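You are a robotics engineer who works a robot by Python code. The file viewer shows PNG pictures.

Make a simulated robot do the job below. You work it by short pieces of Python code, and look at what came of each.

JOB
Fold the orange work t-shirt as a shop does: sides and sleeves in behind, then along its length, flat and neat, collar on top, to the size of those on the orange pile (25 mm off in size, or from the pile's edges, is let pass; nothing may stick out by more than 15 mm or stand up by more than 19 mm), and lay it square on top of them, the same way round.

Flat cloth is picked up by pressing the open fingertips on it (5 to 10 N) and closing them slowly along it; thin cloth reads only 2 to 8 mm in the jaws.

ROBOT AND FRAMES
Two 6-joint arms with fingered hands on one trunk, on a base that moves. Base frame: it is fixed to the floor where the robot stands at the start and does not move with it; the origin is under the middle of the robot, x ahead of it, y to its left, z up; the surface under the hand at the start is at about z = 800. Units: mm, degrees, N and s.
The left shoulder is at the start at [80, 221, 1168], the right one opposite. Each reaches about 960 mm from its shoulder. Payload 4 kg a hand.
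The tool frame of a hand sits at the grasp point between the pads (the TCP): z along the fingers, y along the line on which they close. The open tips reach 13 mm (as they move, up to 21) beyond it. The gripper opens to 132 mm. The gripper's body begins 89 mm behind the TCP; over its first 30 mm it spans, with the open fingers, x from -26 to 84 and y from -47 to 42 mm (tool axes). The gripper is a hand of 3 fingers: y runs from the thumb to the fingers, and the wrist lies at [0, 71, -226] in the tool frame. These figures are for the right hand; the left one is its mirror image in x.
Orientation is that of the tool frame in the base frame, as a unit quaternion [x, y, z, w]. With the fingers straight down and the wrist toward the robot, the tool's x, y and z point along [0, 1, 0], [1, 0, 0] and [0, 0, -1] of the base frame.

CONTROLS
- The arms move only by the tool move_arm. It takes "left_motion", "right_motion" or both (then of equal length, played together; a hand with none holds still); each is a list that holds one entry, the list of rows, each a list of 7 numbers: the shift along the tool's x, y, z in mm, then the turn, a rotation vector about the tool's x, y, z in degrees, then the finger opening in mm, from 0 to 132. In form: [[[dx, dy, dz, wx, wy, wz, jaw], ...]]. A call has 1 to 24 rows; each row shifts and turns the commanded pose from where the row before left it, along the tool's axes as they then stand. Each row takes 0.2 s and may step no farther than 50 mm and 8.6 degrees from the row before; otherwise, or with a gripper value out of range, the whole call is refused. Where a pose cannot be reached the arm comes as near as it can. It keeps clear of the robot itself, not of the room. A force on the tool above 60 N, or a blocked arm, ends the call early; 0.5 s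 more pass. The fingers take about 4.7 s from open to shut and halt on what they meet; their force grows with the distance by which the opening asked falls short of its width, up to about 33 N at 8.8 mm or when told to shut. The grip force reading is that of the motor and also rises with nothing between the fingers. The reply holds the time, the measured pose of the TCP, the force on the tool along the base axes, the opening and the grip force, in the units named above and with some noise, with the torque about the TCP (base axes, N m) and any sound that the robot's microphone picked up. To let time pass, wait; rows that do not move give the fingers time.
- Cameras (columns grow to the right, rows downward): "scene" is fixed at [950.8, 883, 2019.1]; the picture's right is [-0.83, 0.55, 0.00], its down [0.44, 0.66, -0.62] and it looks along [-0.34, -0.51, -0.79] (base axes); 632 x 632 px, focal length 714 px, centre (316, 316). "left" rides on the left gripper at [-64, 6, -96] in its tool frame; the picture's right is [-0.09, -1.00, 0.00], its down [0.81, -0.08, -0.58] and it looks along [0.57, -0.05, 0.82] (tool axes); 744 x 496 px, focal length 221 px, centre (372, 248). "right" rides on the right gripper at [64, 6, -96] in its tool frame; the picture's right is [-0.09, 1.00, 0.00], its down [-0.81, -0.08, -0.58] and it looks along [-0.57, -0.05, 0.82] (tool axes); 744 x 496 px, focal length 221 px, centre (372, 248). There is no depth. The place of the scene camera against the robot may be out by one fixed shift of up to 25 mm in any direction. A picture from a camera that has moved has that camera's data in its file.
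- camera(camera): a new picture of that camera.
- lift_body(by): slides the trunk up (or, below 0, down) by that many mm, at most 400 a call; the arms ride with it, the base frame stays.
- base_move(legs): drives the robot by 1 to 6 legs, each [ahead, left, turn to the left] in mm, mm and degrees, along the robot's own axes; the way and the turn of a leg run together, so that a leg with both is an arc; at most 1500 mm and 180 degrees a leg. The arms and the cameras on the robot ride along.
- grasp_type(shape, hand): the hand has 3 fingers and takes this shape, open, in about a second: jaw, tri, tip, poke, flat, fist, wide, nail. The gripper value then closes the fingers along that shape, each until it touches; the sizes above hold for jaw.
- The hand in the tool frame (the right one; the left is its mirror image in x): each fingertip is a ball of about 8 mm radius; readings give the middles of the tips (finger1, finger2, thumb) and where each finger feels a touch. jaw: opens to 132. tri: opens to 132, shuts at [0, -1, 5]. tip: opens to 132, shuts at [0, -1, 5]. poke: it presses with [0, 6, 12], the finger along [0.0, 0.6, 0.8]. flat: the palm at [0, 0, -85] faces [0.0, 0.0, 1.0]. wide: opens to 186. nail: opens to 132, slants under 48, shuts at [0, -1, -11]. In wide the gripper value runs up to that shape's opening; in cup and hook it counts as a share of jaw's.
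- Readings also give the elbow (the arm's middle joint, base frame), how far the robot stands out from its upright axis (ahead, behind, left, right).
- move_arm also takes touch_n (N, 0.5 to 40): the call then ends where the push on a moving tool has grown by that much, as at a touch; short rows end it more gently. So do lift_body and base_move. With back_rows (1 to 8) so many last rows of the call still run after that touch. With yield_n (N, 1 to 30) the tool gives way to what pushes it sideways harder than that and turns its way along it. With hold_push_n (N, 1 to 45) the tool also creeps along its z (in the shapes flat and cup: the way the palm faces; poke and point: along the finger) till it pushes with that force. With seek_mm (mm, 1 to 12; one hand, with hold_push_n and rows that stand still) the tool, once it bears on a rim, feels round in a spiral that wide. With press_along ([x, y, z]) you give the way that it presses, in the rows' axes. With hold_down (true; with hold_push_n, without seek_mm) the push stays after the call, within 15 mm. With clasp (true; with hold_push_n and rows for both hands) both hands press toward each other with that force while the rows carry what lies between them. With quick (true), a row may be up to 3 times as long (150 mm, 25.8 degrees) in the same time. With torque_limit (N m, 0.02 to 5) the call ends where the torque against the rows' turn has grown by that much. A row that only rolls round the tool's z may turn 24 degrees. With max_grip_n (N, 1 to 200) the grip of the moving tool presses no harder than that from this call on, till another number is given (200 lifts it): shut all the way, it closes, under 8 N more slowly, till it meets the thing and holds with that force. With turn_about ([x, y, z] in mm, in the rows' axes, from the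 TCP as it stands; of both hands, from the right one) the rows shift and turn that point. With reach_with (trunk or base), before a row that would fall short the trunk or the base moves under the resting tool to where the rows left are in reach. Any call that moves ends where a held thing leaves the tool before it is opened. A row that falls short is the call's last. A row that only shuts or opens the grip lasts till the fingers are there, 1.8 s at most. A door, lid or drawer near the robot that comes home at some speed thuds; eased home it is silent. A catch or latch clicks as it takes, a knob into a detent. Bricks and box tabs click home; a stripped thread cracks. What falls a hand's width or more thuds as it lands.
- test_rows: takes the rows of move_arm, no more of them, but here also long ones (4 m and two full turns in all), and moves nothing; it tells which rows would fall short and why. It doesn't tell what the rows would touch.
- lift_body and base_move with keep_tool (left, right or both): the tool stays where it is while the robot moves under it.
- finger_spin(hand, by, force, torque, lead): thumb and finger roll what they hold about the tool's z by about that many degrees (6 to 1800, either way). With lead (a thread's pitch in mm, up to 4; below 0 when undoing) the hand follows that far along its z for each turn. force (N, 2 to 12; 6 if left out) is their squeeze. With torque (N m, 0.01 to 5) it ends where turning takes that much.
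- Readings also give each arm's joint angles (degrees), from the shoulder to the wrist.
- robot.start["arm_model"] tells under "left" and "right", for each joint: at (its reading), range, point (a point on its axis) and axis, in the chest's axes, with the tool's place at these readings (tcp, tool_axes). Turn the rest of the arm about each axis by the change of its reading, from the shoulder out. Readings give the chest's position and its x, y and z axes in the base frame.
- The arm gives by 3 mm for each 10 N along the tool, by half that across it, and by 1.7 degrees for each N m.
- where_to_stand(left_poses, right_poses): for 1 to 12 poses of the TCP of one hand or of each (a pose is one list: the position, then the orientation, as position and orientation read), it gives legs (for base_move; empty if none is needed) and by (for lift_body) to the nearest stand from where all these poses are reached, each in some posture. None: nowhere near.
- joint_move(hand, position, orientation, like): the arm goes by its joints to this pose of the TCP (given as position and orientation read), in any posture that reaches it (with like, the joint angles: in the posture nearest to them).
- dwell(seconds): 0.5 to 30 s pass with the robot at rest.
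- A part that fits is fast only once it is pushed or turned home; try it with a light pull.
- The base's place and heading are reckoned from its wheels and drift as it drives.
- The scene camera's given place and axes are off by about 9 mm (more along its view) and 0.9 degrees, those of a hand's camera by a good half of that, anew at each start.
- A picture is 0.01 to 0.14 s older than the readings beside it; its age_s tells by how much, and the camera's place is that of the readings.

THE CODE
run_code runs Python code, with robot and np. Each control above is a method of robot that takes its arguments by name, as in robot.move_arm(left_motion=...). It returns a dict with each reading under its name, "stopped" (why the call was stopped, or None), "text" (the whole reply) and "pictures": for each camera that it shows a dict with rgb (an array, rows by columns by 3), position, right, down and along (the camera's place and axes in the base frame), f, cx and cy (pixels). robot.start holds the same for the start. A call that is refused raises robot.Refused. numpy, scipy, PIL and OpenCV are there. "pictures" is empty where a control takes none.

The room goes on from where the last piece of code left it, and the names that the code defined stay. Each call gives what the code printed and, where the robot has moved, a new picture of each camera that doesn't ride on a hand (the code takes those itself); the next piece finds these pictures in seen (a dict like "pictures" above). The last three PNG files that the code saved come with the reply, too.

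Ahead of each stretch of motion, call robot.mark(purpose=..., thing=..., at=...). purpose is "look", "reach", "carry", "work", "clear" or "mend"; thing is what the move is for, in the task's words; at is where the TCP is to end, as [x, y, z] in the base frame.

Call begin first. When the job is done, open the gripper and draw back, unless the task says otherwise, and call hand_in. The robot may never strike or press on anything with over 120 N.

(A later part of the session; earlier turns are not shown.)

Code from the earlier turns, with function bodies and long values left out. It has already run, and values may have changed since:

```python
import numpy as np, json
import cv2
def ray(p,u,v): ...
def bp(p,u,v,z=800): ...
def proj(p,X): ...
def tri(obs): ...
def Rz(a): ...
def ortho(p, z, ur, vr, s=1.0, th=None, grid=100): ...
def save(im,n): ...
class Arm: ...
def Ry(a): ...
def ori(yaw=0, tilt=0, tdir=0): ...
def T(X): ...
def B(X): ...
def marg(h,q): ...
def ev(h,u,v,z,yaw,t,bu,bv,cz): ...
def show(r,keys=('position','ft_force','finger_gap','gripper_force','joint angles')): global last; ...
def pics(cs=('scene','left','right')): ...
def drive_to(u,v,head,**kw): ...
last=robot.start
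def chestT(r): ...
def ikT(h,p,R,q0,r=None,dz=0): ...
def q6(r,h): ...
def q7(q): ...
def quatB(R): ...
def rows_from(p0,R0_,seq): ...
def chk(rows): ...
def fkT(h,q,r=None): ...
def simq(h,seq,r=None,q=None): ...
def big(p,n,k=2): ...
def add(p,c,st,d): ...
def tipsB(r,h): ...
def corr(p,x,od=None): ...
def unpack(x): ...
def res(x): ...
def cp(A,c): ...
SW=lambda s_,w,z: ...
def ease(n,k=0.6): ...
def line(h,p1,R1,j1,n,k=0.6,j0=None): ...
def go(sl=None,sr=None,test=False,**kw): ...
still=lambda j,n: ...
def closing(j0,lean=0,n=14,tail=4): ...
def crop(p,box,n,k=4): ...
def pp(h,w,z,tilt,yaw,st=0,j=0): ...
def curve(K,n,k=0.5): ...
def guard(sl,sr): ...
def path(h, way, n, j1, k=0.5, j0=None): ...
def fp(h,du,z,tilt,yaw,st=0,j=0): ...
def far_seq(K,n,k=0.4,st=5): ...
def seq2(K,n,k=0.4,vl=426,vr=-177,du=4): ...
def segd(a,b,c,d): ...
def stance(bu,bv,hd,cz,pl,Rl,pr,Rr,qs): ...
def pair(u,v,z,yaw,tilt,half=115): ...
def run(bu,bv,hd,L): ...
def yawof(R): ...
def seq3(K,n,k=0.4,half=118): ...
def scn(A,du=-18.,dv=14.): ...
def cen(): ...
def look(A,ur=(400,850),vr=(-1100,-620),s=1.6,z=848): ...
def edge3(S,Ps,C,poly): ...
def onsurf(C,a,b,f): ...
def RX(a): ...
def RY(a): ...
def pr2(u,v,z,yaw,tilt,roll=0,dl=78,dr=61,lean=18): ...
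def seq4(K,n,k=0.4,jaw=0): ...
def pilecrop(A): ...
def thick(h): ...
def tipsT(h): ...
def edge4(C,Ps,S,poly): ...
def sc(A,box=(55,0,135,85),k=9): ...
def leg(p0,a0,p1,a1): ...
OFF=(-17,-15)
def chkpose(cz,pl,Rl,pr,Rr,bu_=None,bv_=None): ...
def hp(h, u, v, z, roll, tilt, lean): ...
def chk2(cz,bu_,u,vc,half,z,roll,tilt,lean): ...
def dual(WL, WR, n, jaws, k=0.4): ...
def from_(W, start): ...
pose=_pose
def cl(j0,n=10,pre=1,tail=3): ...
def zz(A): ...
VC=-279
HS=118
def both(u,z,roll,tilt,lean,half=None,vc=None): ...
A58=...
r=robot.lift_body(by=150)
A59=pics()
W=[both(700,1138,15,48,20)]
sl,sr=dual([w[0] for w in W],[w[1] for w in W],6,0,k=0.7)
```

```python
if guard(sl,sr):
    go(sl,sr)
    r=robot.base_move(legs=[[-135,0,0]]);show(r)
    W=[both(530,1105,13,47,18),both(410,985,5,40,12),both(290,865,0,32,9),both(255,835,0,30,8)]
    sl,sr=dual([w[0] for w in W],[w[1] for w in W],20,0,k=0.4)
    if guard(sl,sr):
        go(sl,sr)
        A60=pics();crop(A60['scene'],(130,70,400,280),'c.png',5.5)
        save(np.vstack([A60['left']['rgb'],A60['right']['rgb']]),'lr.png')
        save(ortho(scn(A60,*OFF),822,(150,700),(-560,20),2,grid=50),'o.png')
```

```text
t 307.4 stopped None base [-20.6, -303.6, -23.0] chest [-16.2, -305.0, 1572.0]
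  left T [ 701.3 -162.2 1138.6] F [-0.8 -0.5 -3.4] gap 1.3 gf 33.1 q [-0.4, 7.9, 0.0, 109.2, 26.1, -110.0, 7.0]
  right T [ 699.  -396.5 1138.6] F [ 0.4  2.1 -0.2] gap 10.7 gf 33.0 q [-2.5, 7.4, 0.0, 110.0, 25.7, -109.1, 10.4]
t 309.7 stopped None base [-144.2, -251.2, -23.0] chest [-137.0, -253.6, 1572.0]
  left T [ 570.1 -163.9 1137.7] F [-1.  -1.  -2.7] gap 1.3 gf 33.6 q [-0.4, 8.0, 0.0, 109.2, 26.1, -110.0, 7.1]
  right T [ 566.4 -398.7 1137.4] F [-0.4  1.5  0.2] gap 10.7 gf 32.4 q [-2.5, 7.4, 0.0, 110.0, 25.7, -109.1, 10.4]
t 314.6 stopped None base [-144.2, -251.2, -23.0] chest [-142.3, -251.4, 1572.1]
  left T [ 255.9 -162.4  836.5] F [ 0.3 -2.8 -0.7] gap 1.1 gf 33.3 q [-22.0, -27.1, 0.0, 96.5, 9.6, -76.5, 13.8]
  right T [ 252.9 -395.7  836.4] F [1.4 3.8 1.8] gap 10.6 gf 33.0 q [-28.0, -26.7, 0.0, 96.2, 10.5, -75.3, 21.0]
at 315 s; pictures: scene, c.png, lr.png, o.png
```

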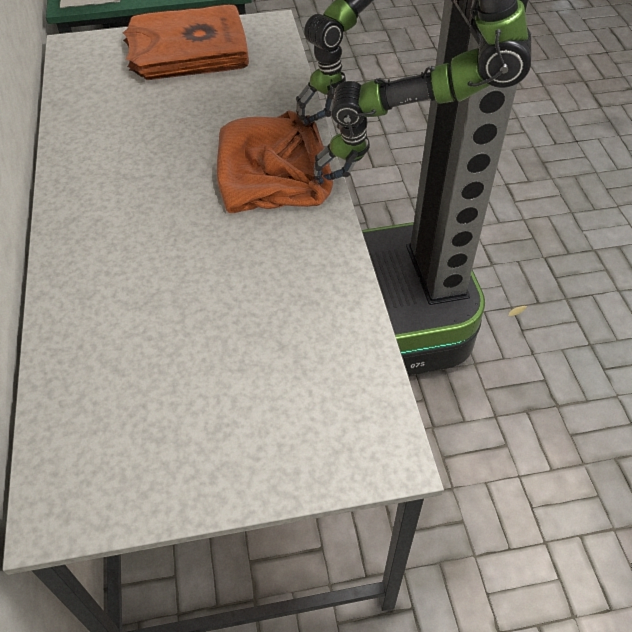

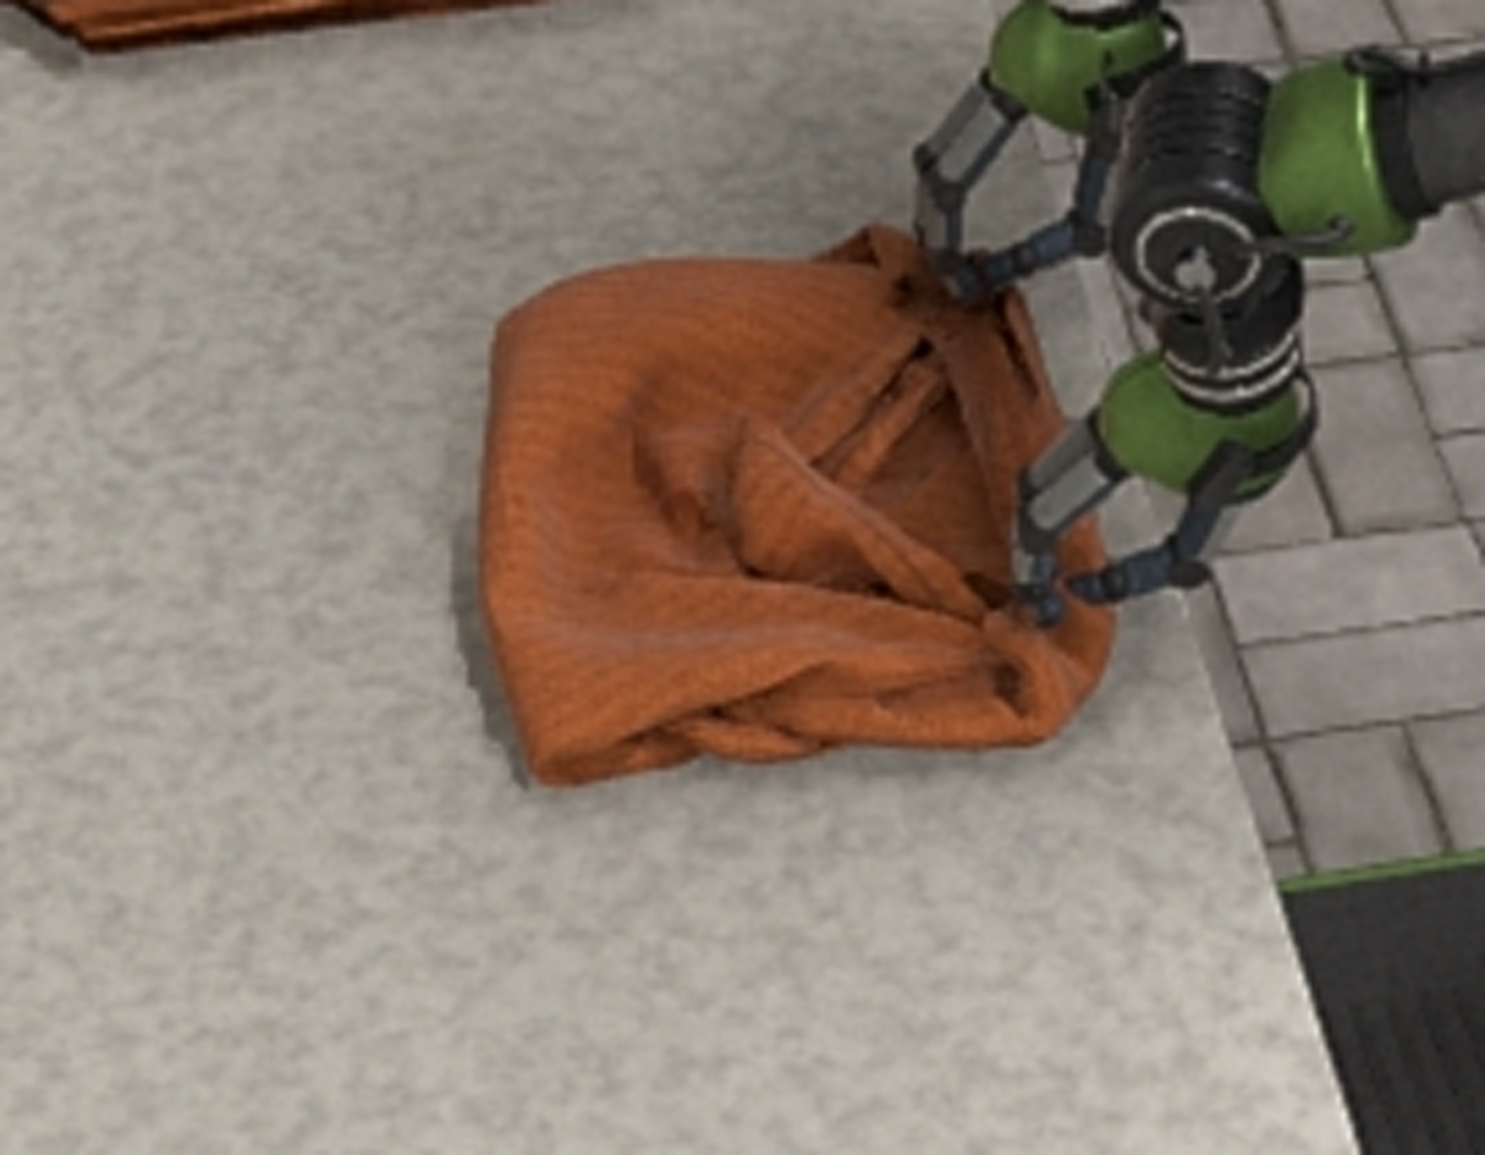

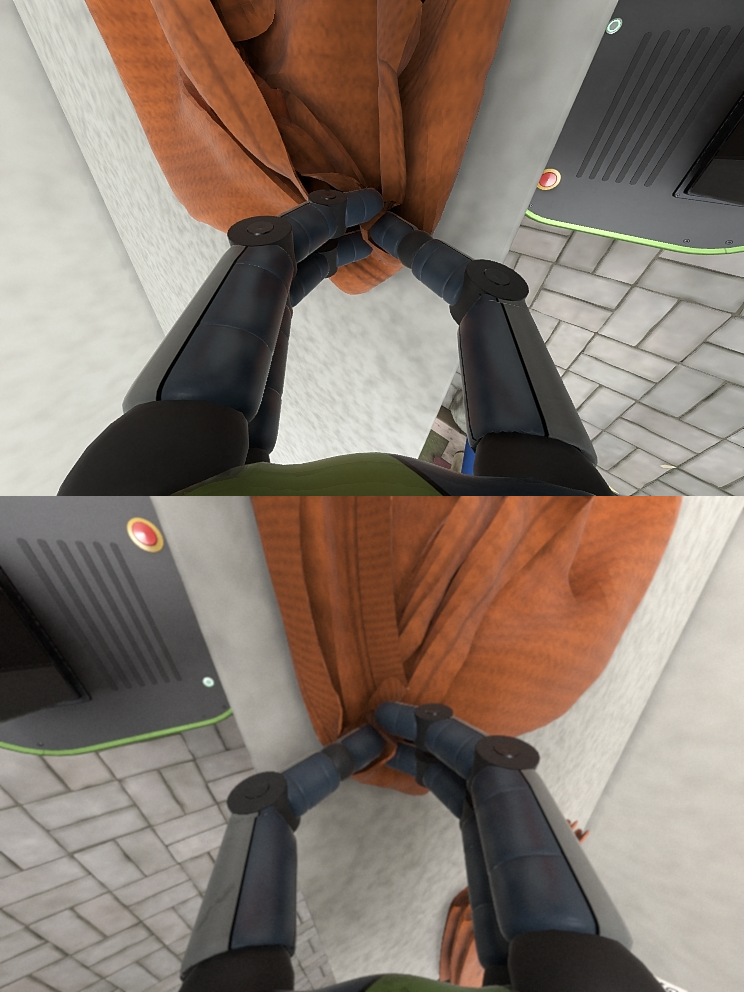

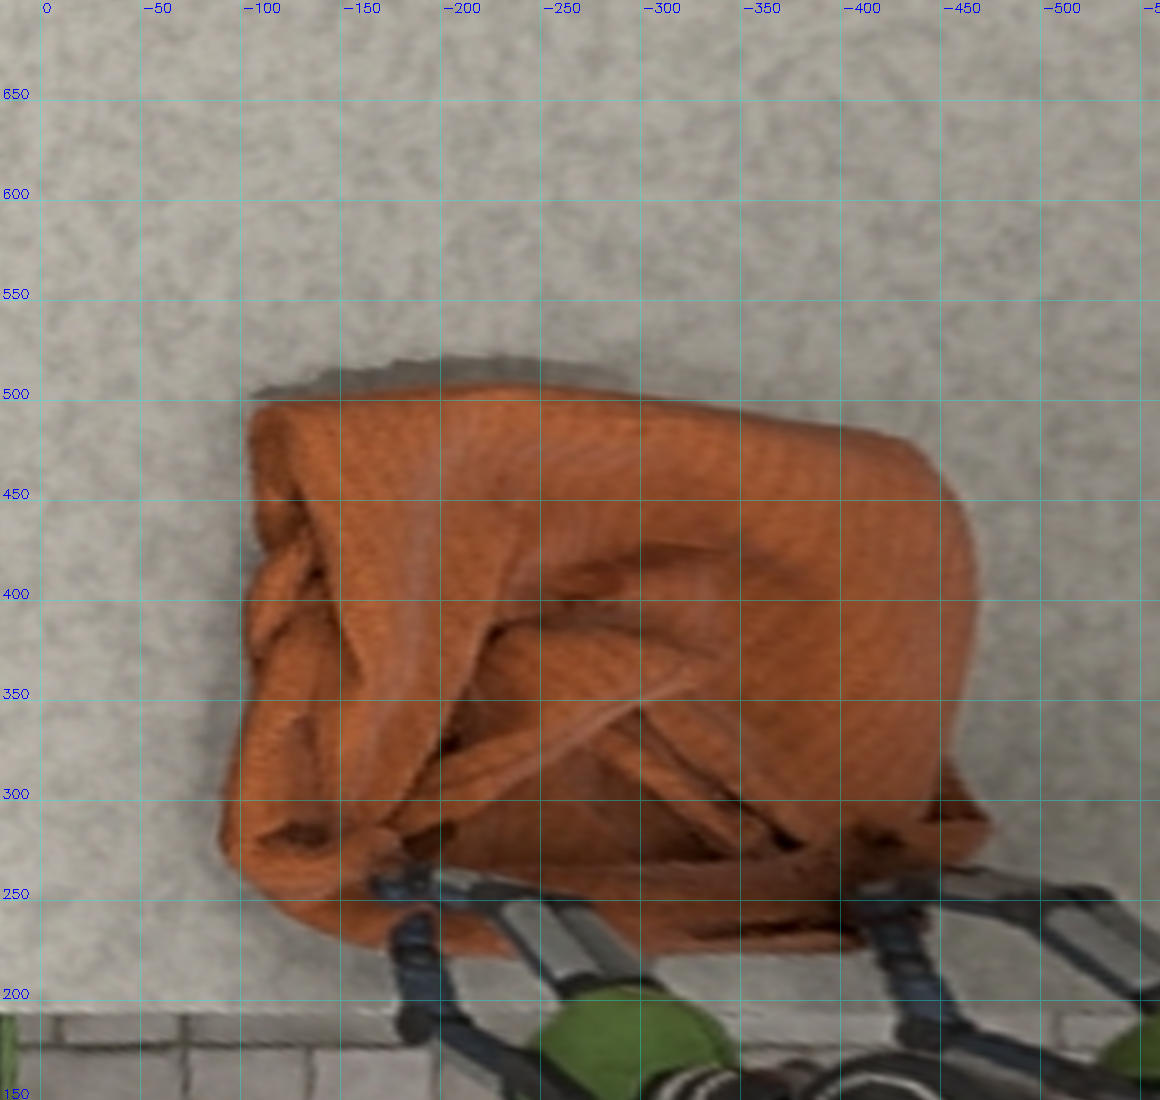

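```python
pl,Rl_=pose(last,'left');pr,Rr_=pose(last,'right')
W=[both(262,885,0,30,6,half=122),both(300,975,0,30,0,half=140)]
a,b=dual([w[0] for w in W],[w[1] for w in W],9,[36,44,50],k=0.5)
sl=[(pl,Rl_,34)]+a;sr=[(pr,Rr_,34)]+b
if guard(sl,sr):
    robot.mark(purpose='mend',thing='hem of the orange work t-shirt',at=[float(v) for v in B([300,-279,975])])
    go(sl,sr);A61=pics();L=cp(A61,'left');RC=cp(A61,'right')
    crop(A61['scene'],(190,90,360,230),'c.png',8)
    save(np.hstack([ortho(L,828,(170,560),(-500,-60),1.8,grid=50),ortho(RC,828,(170,560),(-500,-60),1.8,grid=50)]),'o.png')
    save(cv2.resize(np.vstack([A61['left']['rgb'][:330],A61['right']['rgb'][:330]]),None,fx=2,fy=2,interpolation=cv2.INTER_CUBIC),'lr.png')
```

```text
t 323.2 stopped None base [-144.2, -251.2, -23.0] chest [-142.0, -251.6, 1572.0]
  left T [ 302.2 -138.5  973.7] F [-0.4  0.7 -1.1] gap 49.4 gf 0.0 q [-19.4, -25.6, 0.0, 119.8, 3.3, -103.7, 19.4]
  right T [ 298.5 -419.1  972.7] F [ 0.8 -0.1  0. ] gap 49.8 gf 0.0 q [-24.4, -24.9, 0.0, 119.2, 4.1, -103.9, 25.5]
at 323 s; pictures: scene, c.png, o.png, lr.png
```

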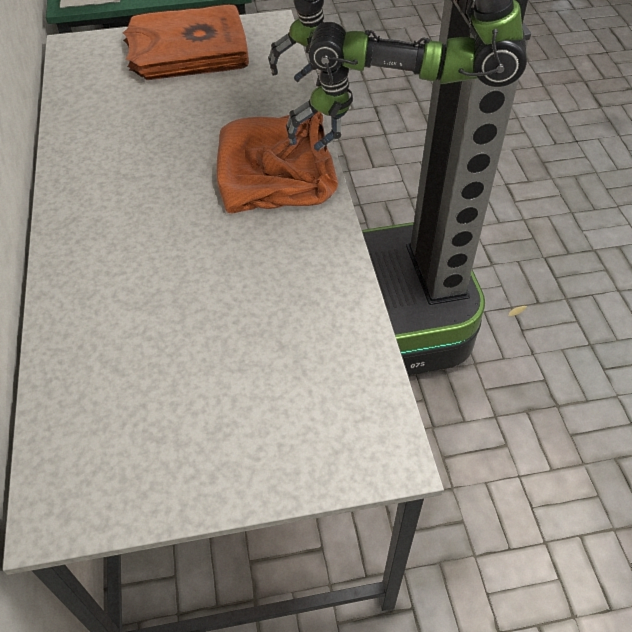

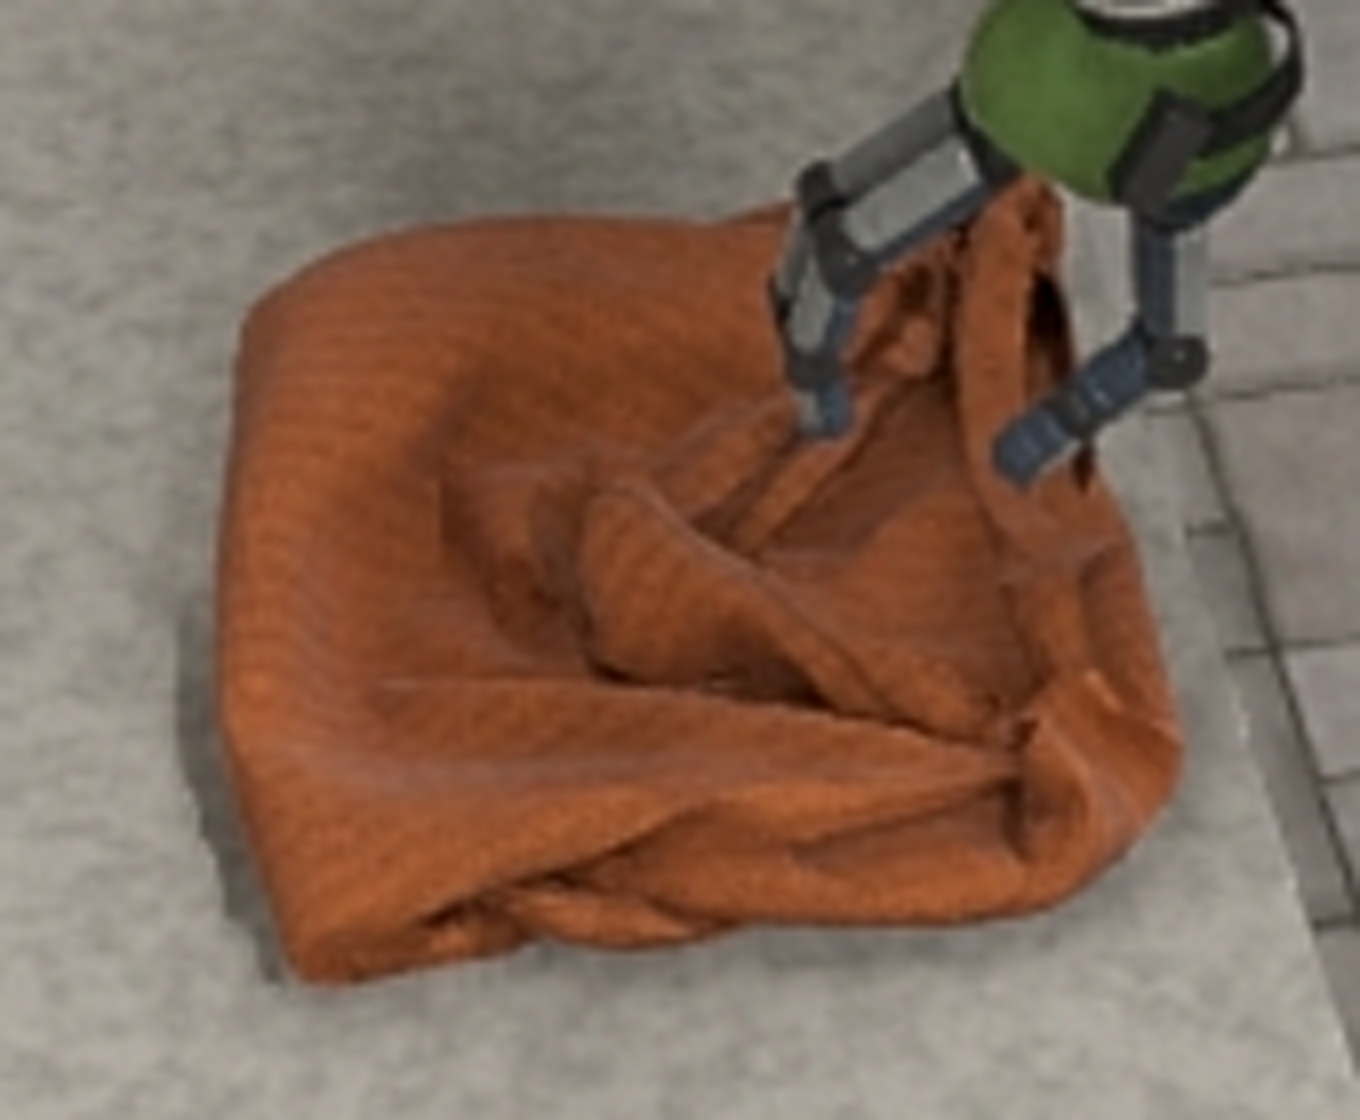

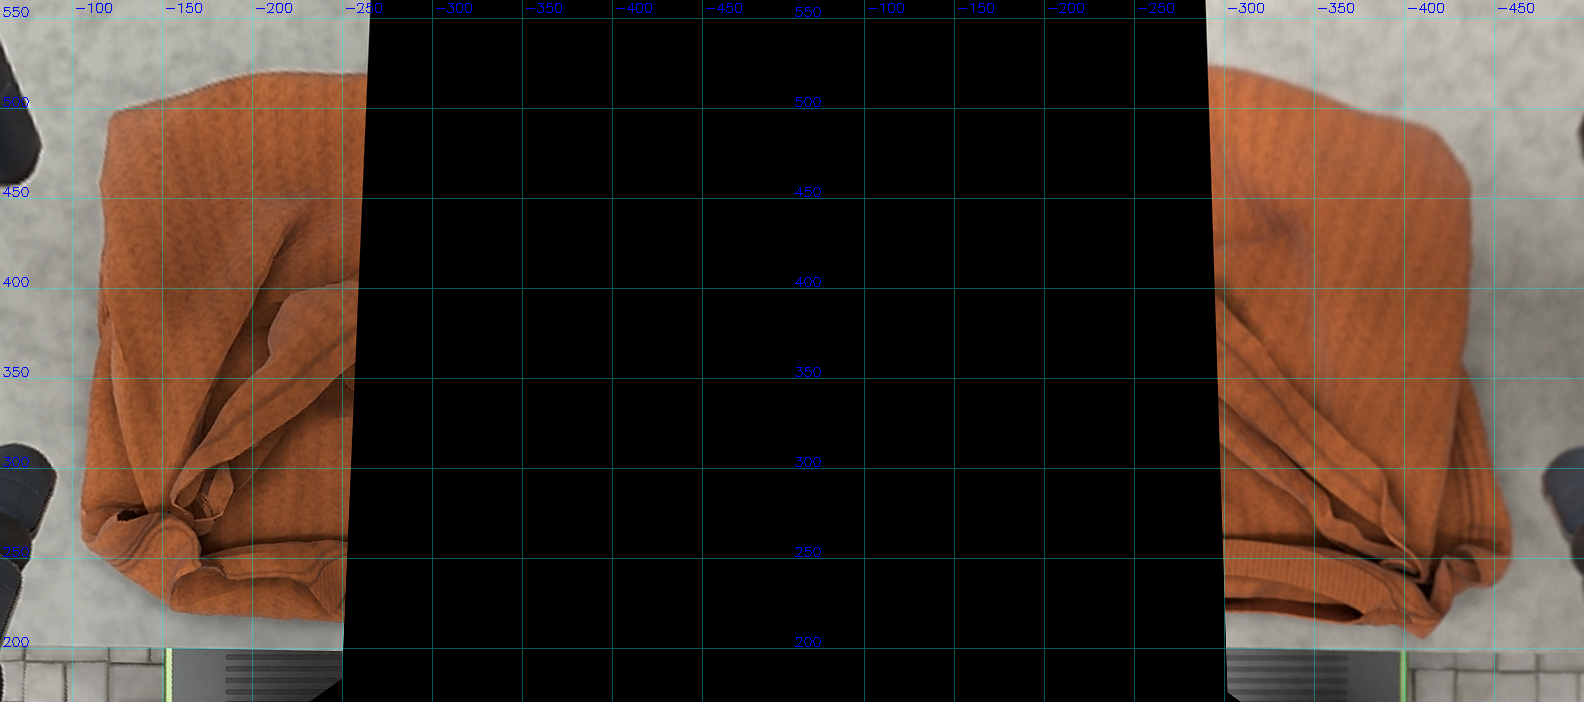

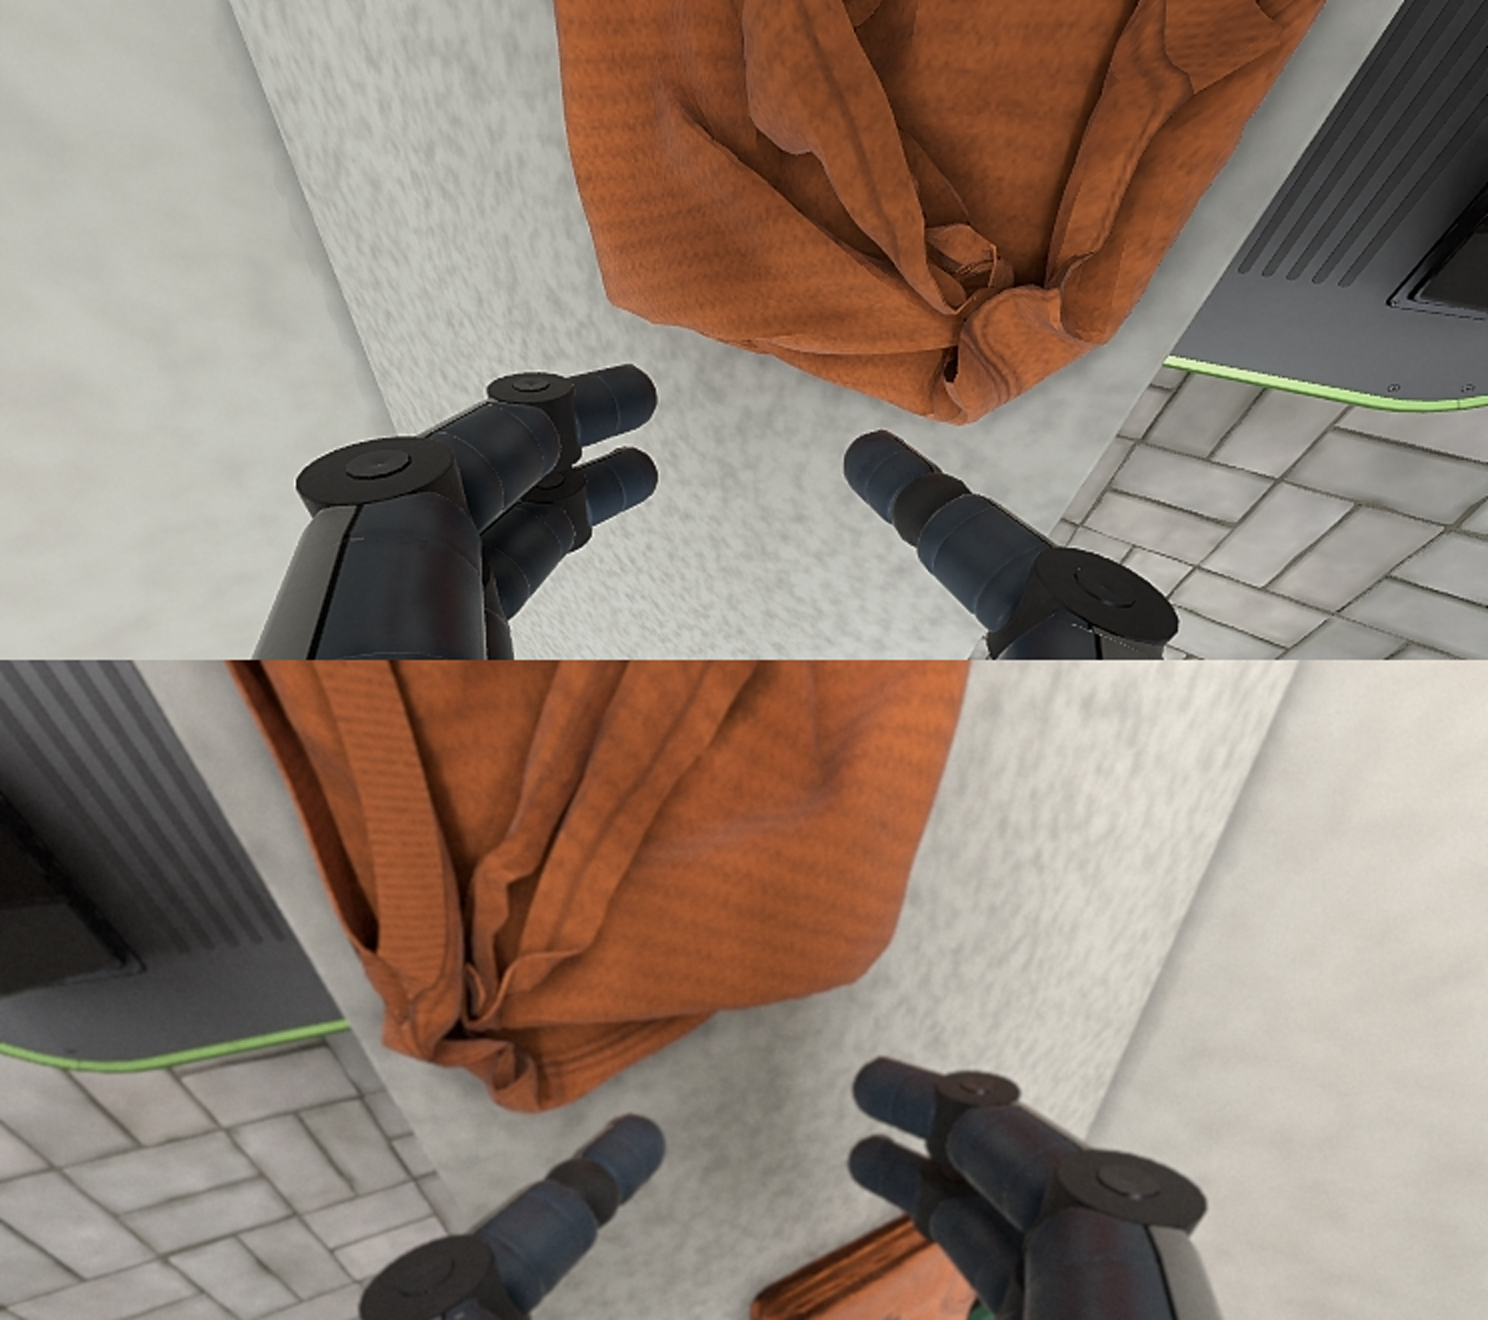

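```python
WL=[hp('left',358,-250,935,38,15,0)];WR=[hp('right',330,-520,975,0,32,0)]
sl,sr=dual(WL,WR,9,{'left':[50,56],'right':[50,50]},k=0.6)
if guard(sl,sr):
    go(sl,sr);A62=pics();L2=cp(A62,'left');S=scn(A61,*OFF)
    big(A62['left'],'l.png')
    crop(A61['left'],(330,0,600,220),'l0.png',5)
    print(T(L2['position']),T(L['position']))
```

```text
t 326.1 stopped None base [-144.2, -251.2, -23.0] chest [-141.3, -252.3, 1572.0]
  left T [ 357.8 -249.6  933.8] F [-0.5  1.2 -1.1] gap 55.7 gf 0.1 q [-24.4, -6.8, 0.0, 98.4, 29.0, -97.5, 60.9]
  right T [ 331.1 -519.8  974.8] F [ 0.3 -0.1 -0.5] gap 49.8 gf 0.1 q [2.8, -24.2, 0.0, 118.8, -0.3, -102.8, -2.2]
[ 371.4 -288.9 1039.8] [ 259.3 -193.7 1063. ]
at 326 s; pictures: scene, l.png, l0.png
```

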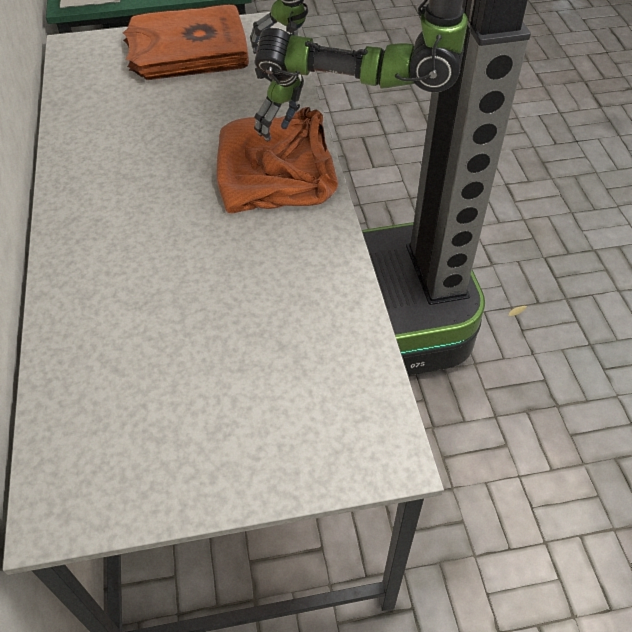

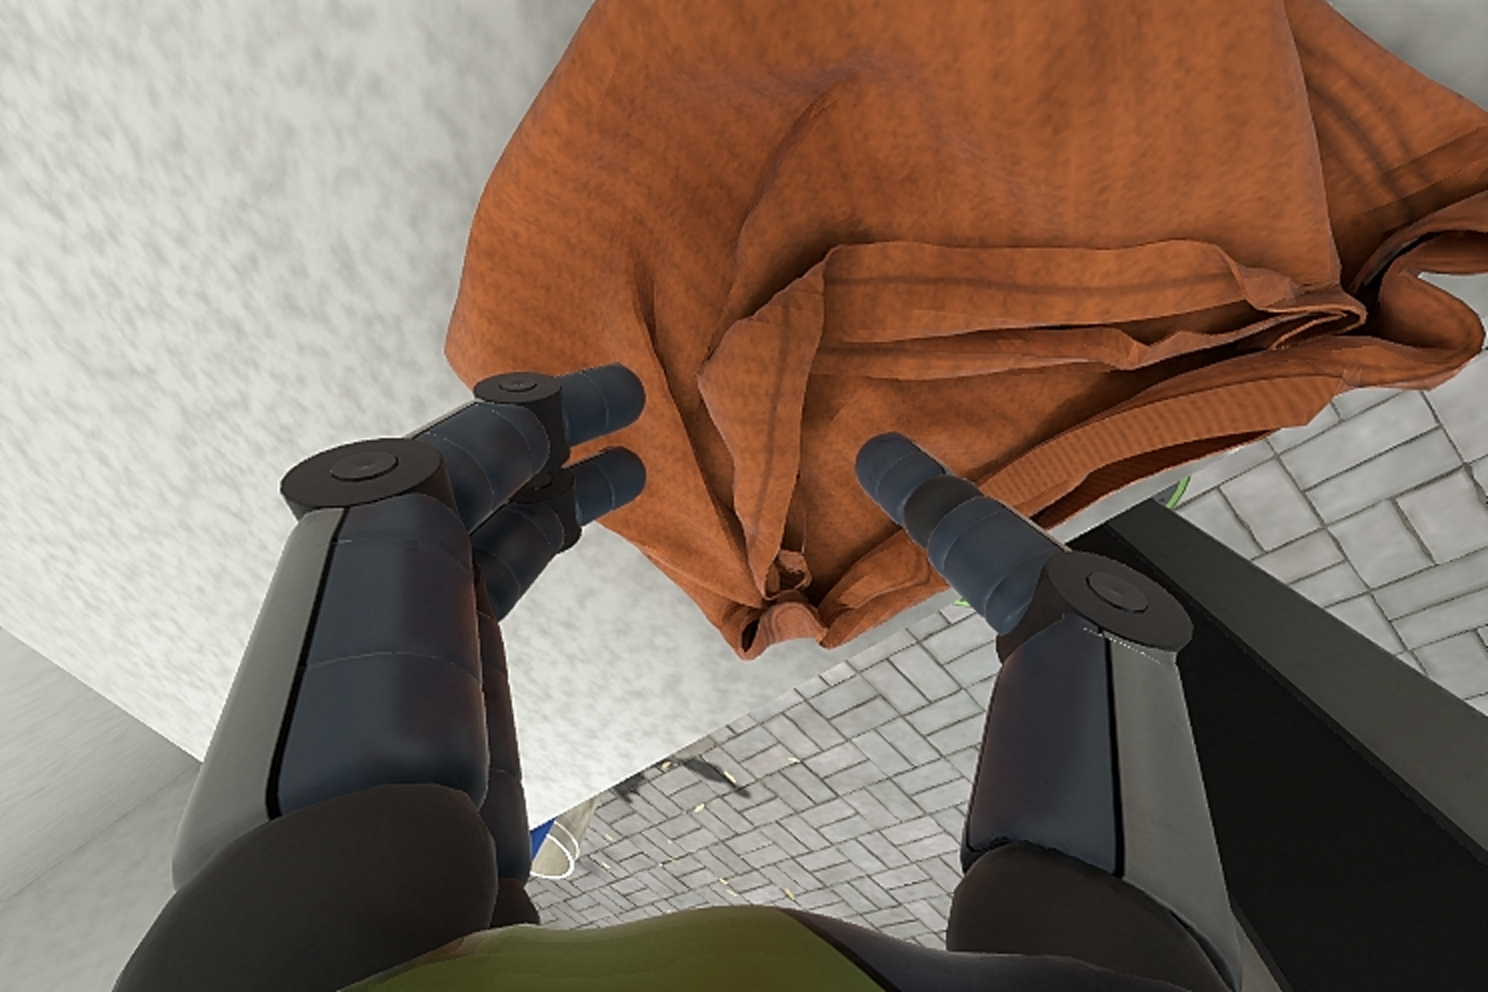

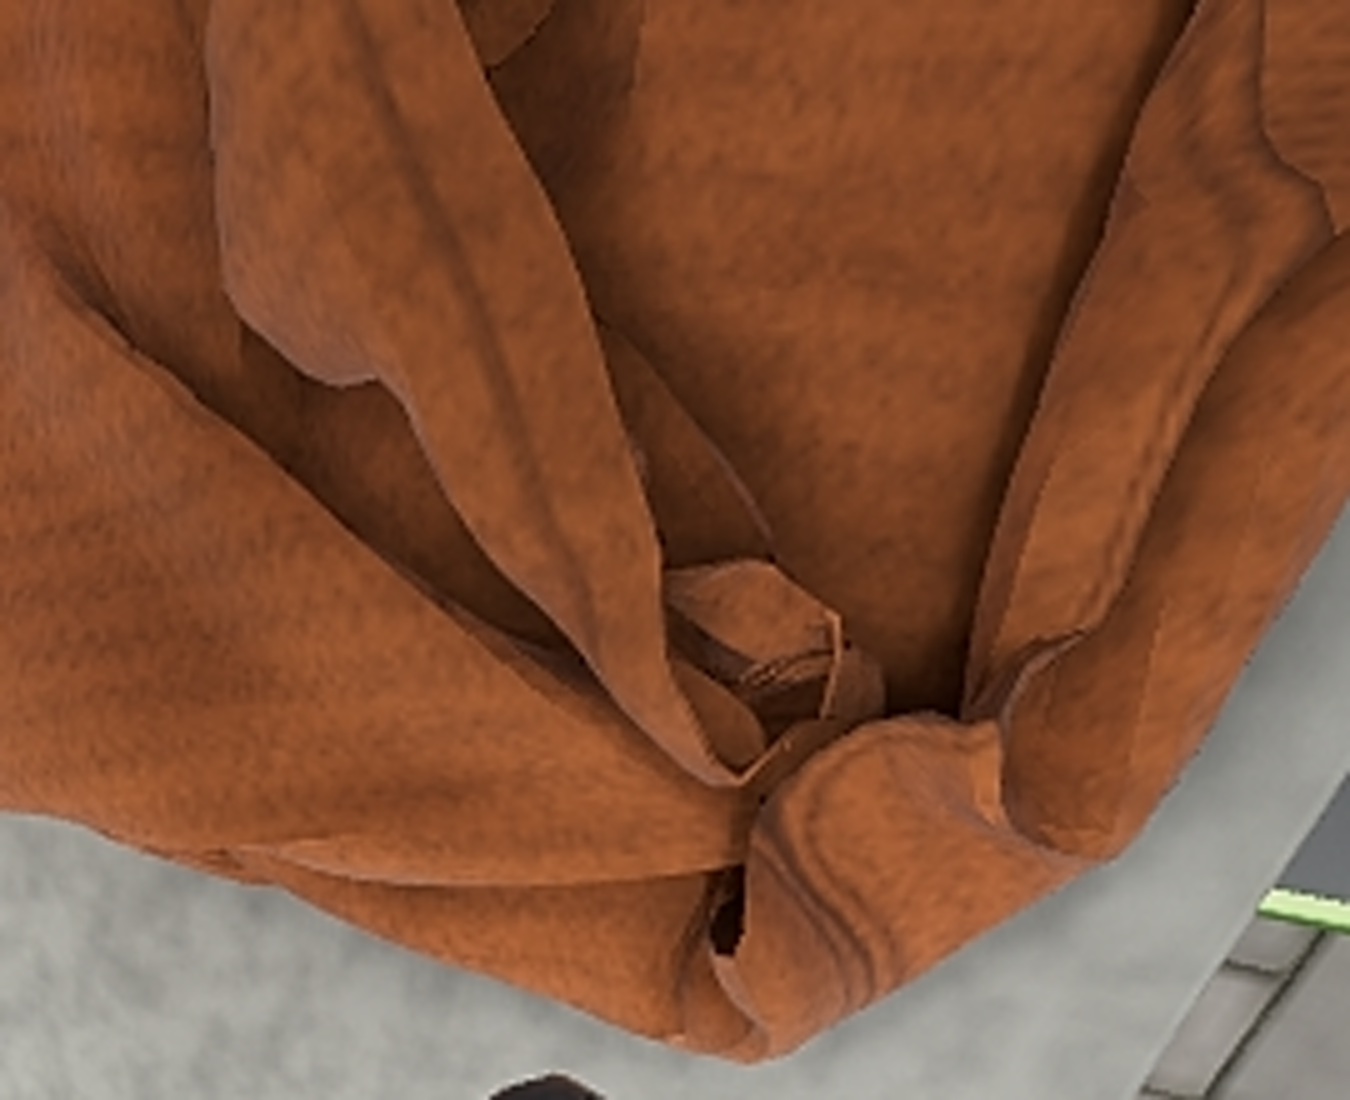

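```python
def t3(*o):
    X,e=tri(list(o));return T(X).round(1),e
print('peak',t3((L2,415,123.5),(S,267.5,149.8)))
print('corner',t3((L2,350,189),(L,375,58)))
print('end',t3((L2,382.5,299),(L,477.6,156.4)))
pL=np.array([(455,0),(490,70),(560,230),(600,320),(640,480),(665,600),(690,700)])/5+[330,0]
for o in edge4(L2,np.array([(824,280),(820,340),(803,420),(797,490),(778,545)])/2,L,pL):print('edge',o)
pL=np.array([(350,20),(400,130),(470,290),(520,430),(560,570),(590,660)])/5+[330,0]
for o in edge4(L2,np.array([(787,310),(780,380),(768,450),(750,530)])/2,L,pL):print('stitch',o)
```

```text
peak (array([ 378.6, -295.6,  845.1]), [array([5.4, 9.2]), array([-3. , -0.2])])
corner (array([ 390.4, -220.6,  838.1]), [array([-0.6,  0.1]), array([ 0.5, -0.6])])
end (array([ 280.7, -156.3,  835.7]), [array([ 0.7, -0. ]), array([-0.9,  0.6])])
edge (array([ 382., -287.,  781.]), np.float64(28.0))
edge (array([ 362., -268.,  801.]), np.float64(12.2))
edge (array([ 344., -243.,  843.]), np.float64(0.0))
edge (array([ 322., -220.,  849.]), np.float64(0.0))
edge (array([ 303., -188.,  841.]), np.float64(0.1))
stitch (array([ 384., -266.,  800.]), np.float64(8.8))
stitch (array([ 364., -250.,  851.]), np.float64(2.1))
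stitch (array([ 344., -220.,  839.]), np.float64(0.0))
stitch (array([ 317., -179.,  832.]), np.float64(0.0))
at 326 s; pictures: none, as the robot has not moved
```

```python
WL=[hp('left',366,-243,846,38,12,0)]
sl,_=dual(WL,None,7,[56,58],k=0.6)
p,R=WL[0];sl+=[(p,R,j) for j in(30,8,0,0)]
if guard(sl,None):
    go(sl,None);print(thick('left'));A63=pics()
    sl,_=dual([hp('left',420,-250,950,30,25,0)],None,8,0,k=0.6)
    if guard(sl,None): go(sl,None);print(thick('left'))
    A64=pics()
    save(np.vstack([A63['left']['rgb'],A64['left']['rgb']]),'lr.png');crop(A64['scene'],(160,60,380,240),'c.png',7);big(A64['right'],'r.png')
```

```text
t 329.5 stopped None base [-144.2, -251.2, -23.0] chest [-141.3, -252.3, 1572.0]
  left T [ 366.  -242.5  846.3] F [-0.6  1.7 -0.4] gap 13.0 gf 32.7 q [-22.1, -1.4, 0.0, 77.9, 29.5, -87.9, 52.7]
  right T [ 331.1 -519.8  974.7] F [ 0.3 -0.2 -0.5] gap 49.8 gf 0.1 q [2.8, -24.2, 0.0, 118.8, -0.3, -102.8, -2.2]
[(np.float64(-11.9), 2.1), (np.float64(12.3), 1.0)]
t 331.7 stopped None base [-144.2, -251.2, -23.0] chest [-141.2, -252.4, 1572.0]
  left T [ 420.3 -250.4  950.2] F [-0.   1.4 -1.9] gap 10.9 gf 32.9 q [-23.9, -2.5, 0.0, 96.5, 21.7, -96.1, 50.9]
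  right T [ 331.1 -519.8  974.7] F [-0.1 -0.4 -0.6] gap 49.8 gf 0.1 q [2.8, -24.2, 0.0, 118.8, -0.3, -102.8, -2.2]
[(np.float64(-11.9), 2.1), (np.float64(11.8), 0.4)]
at 332 s; pictures: scene, lr.png, c.png, r.png
```

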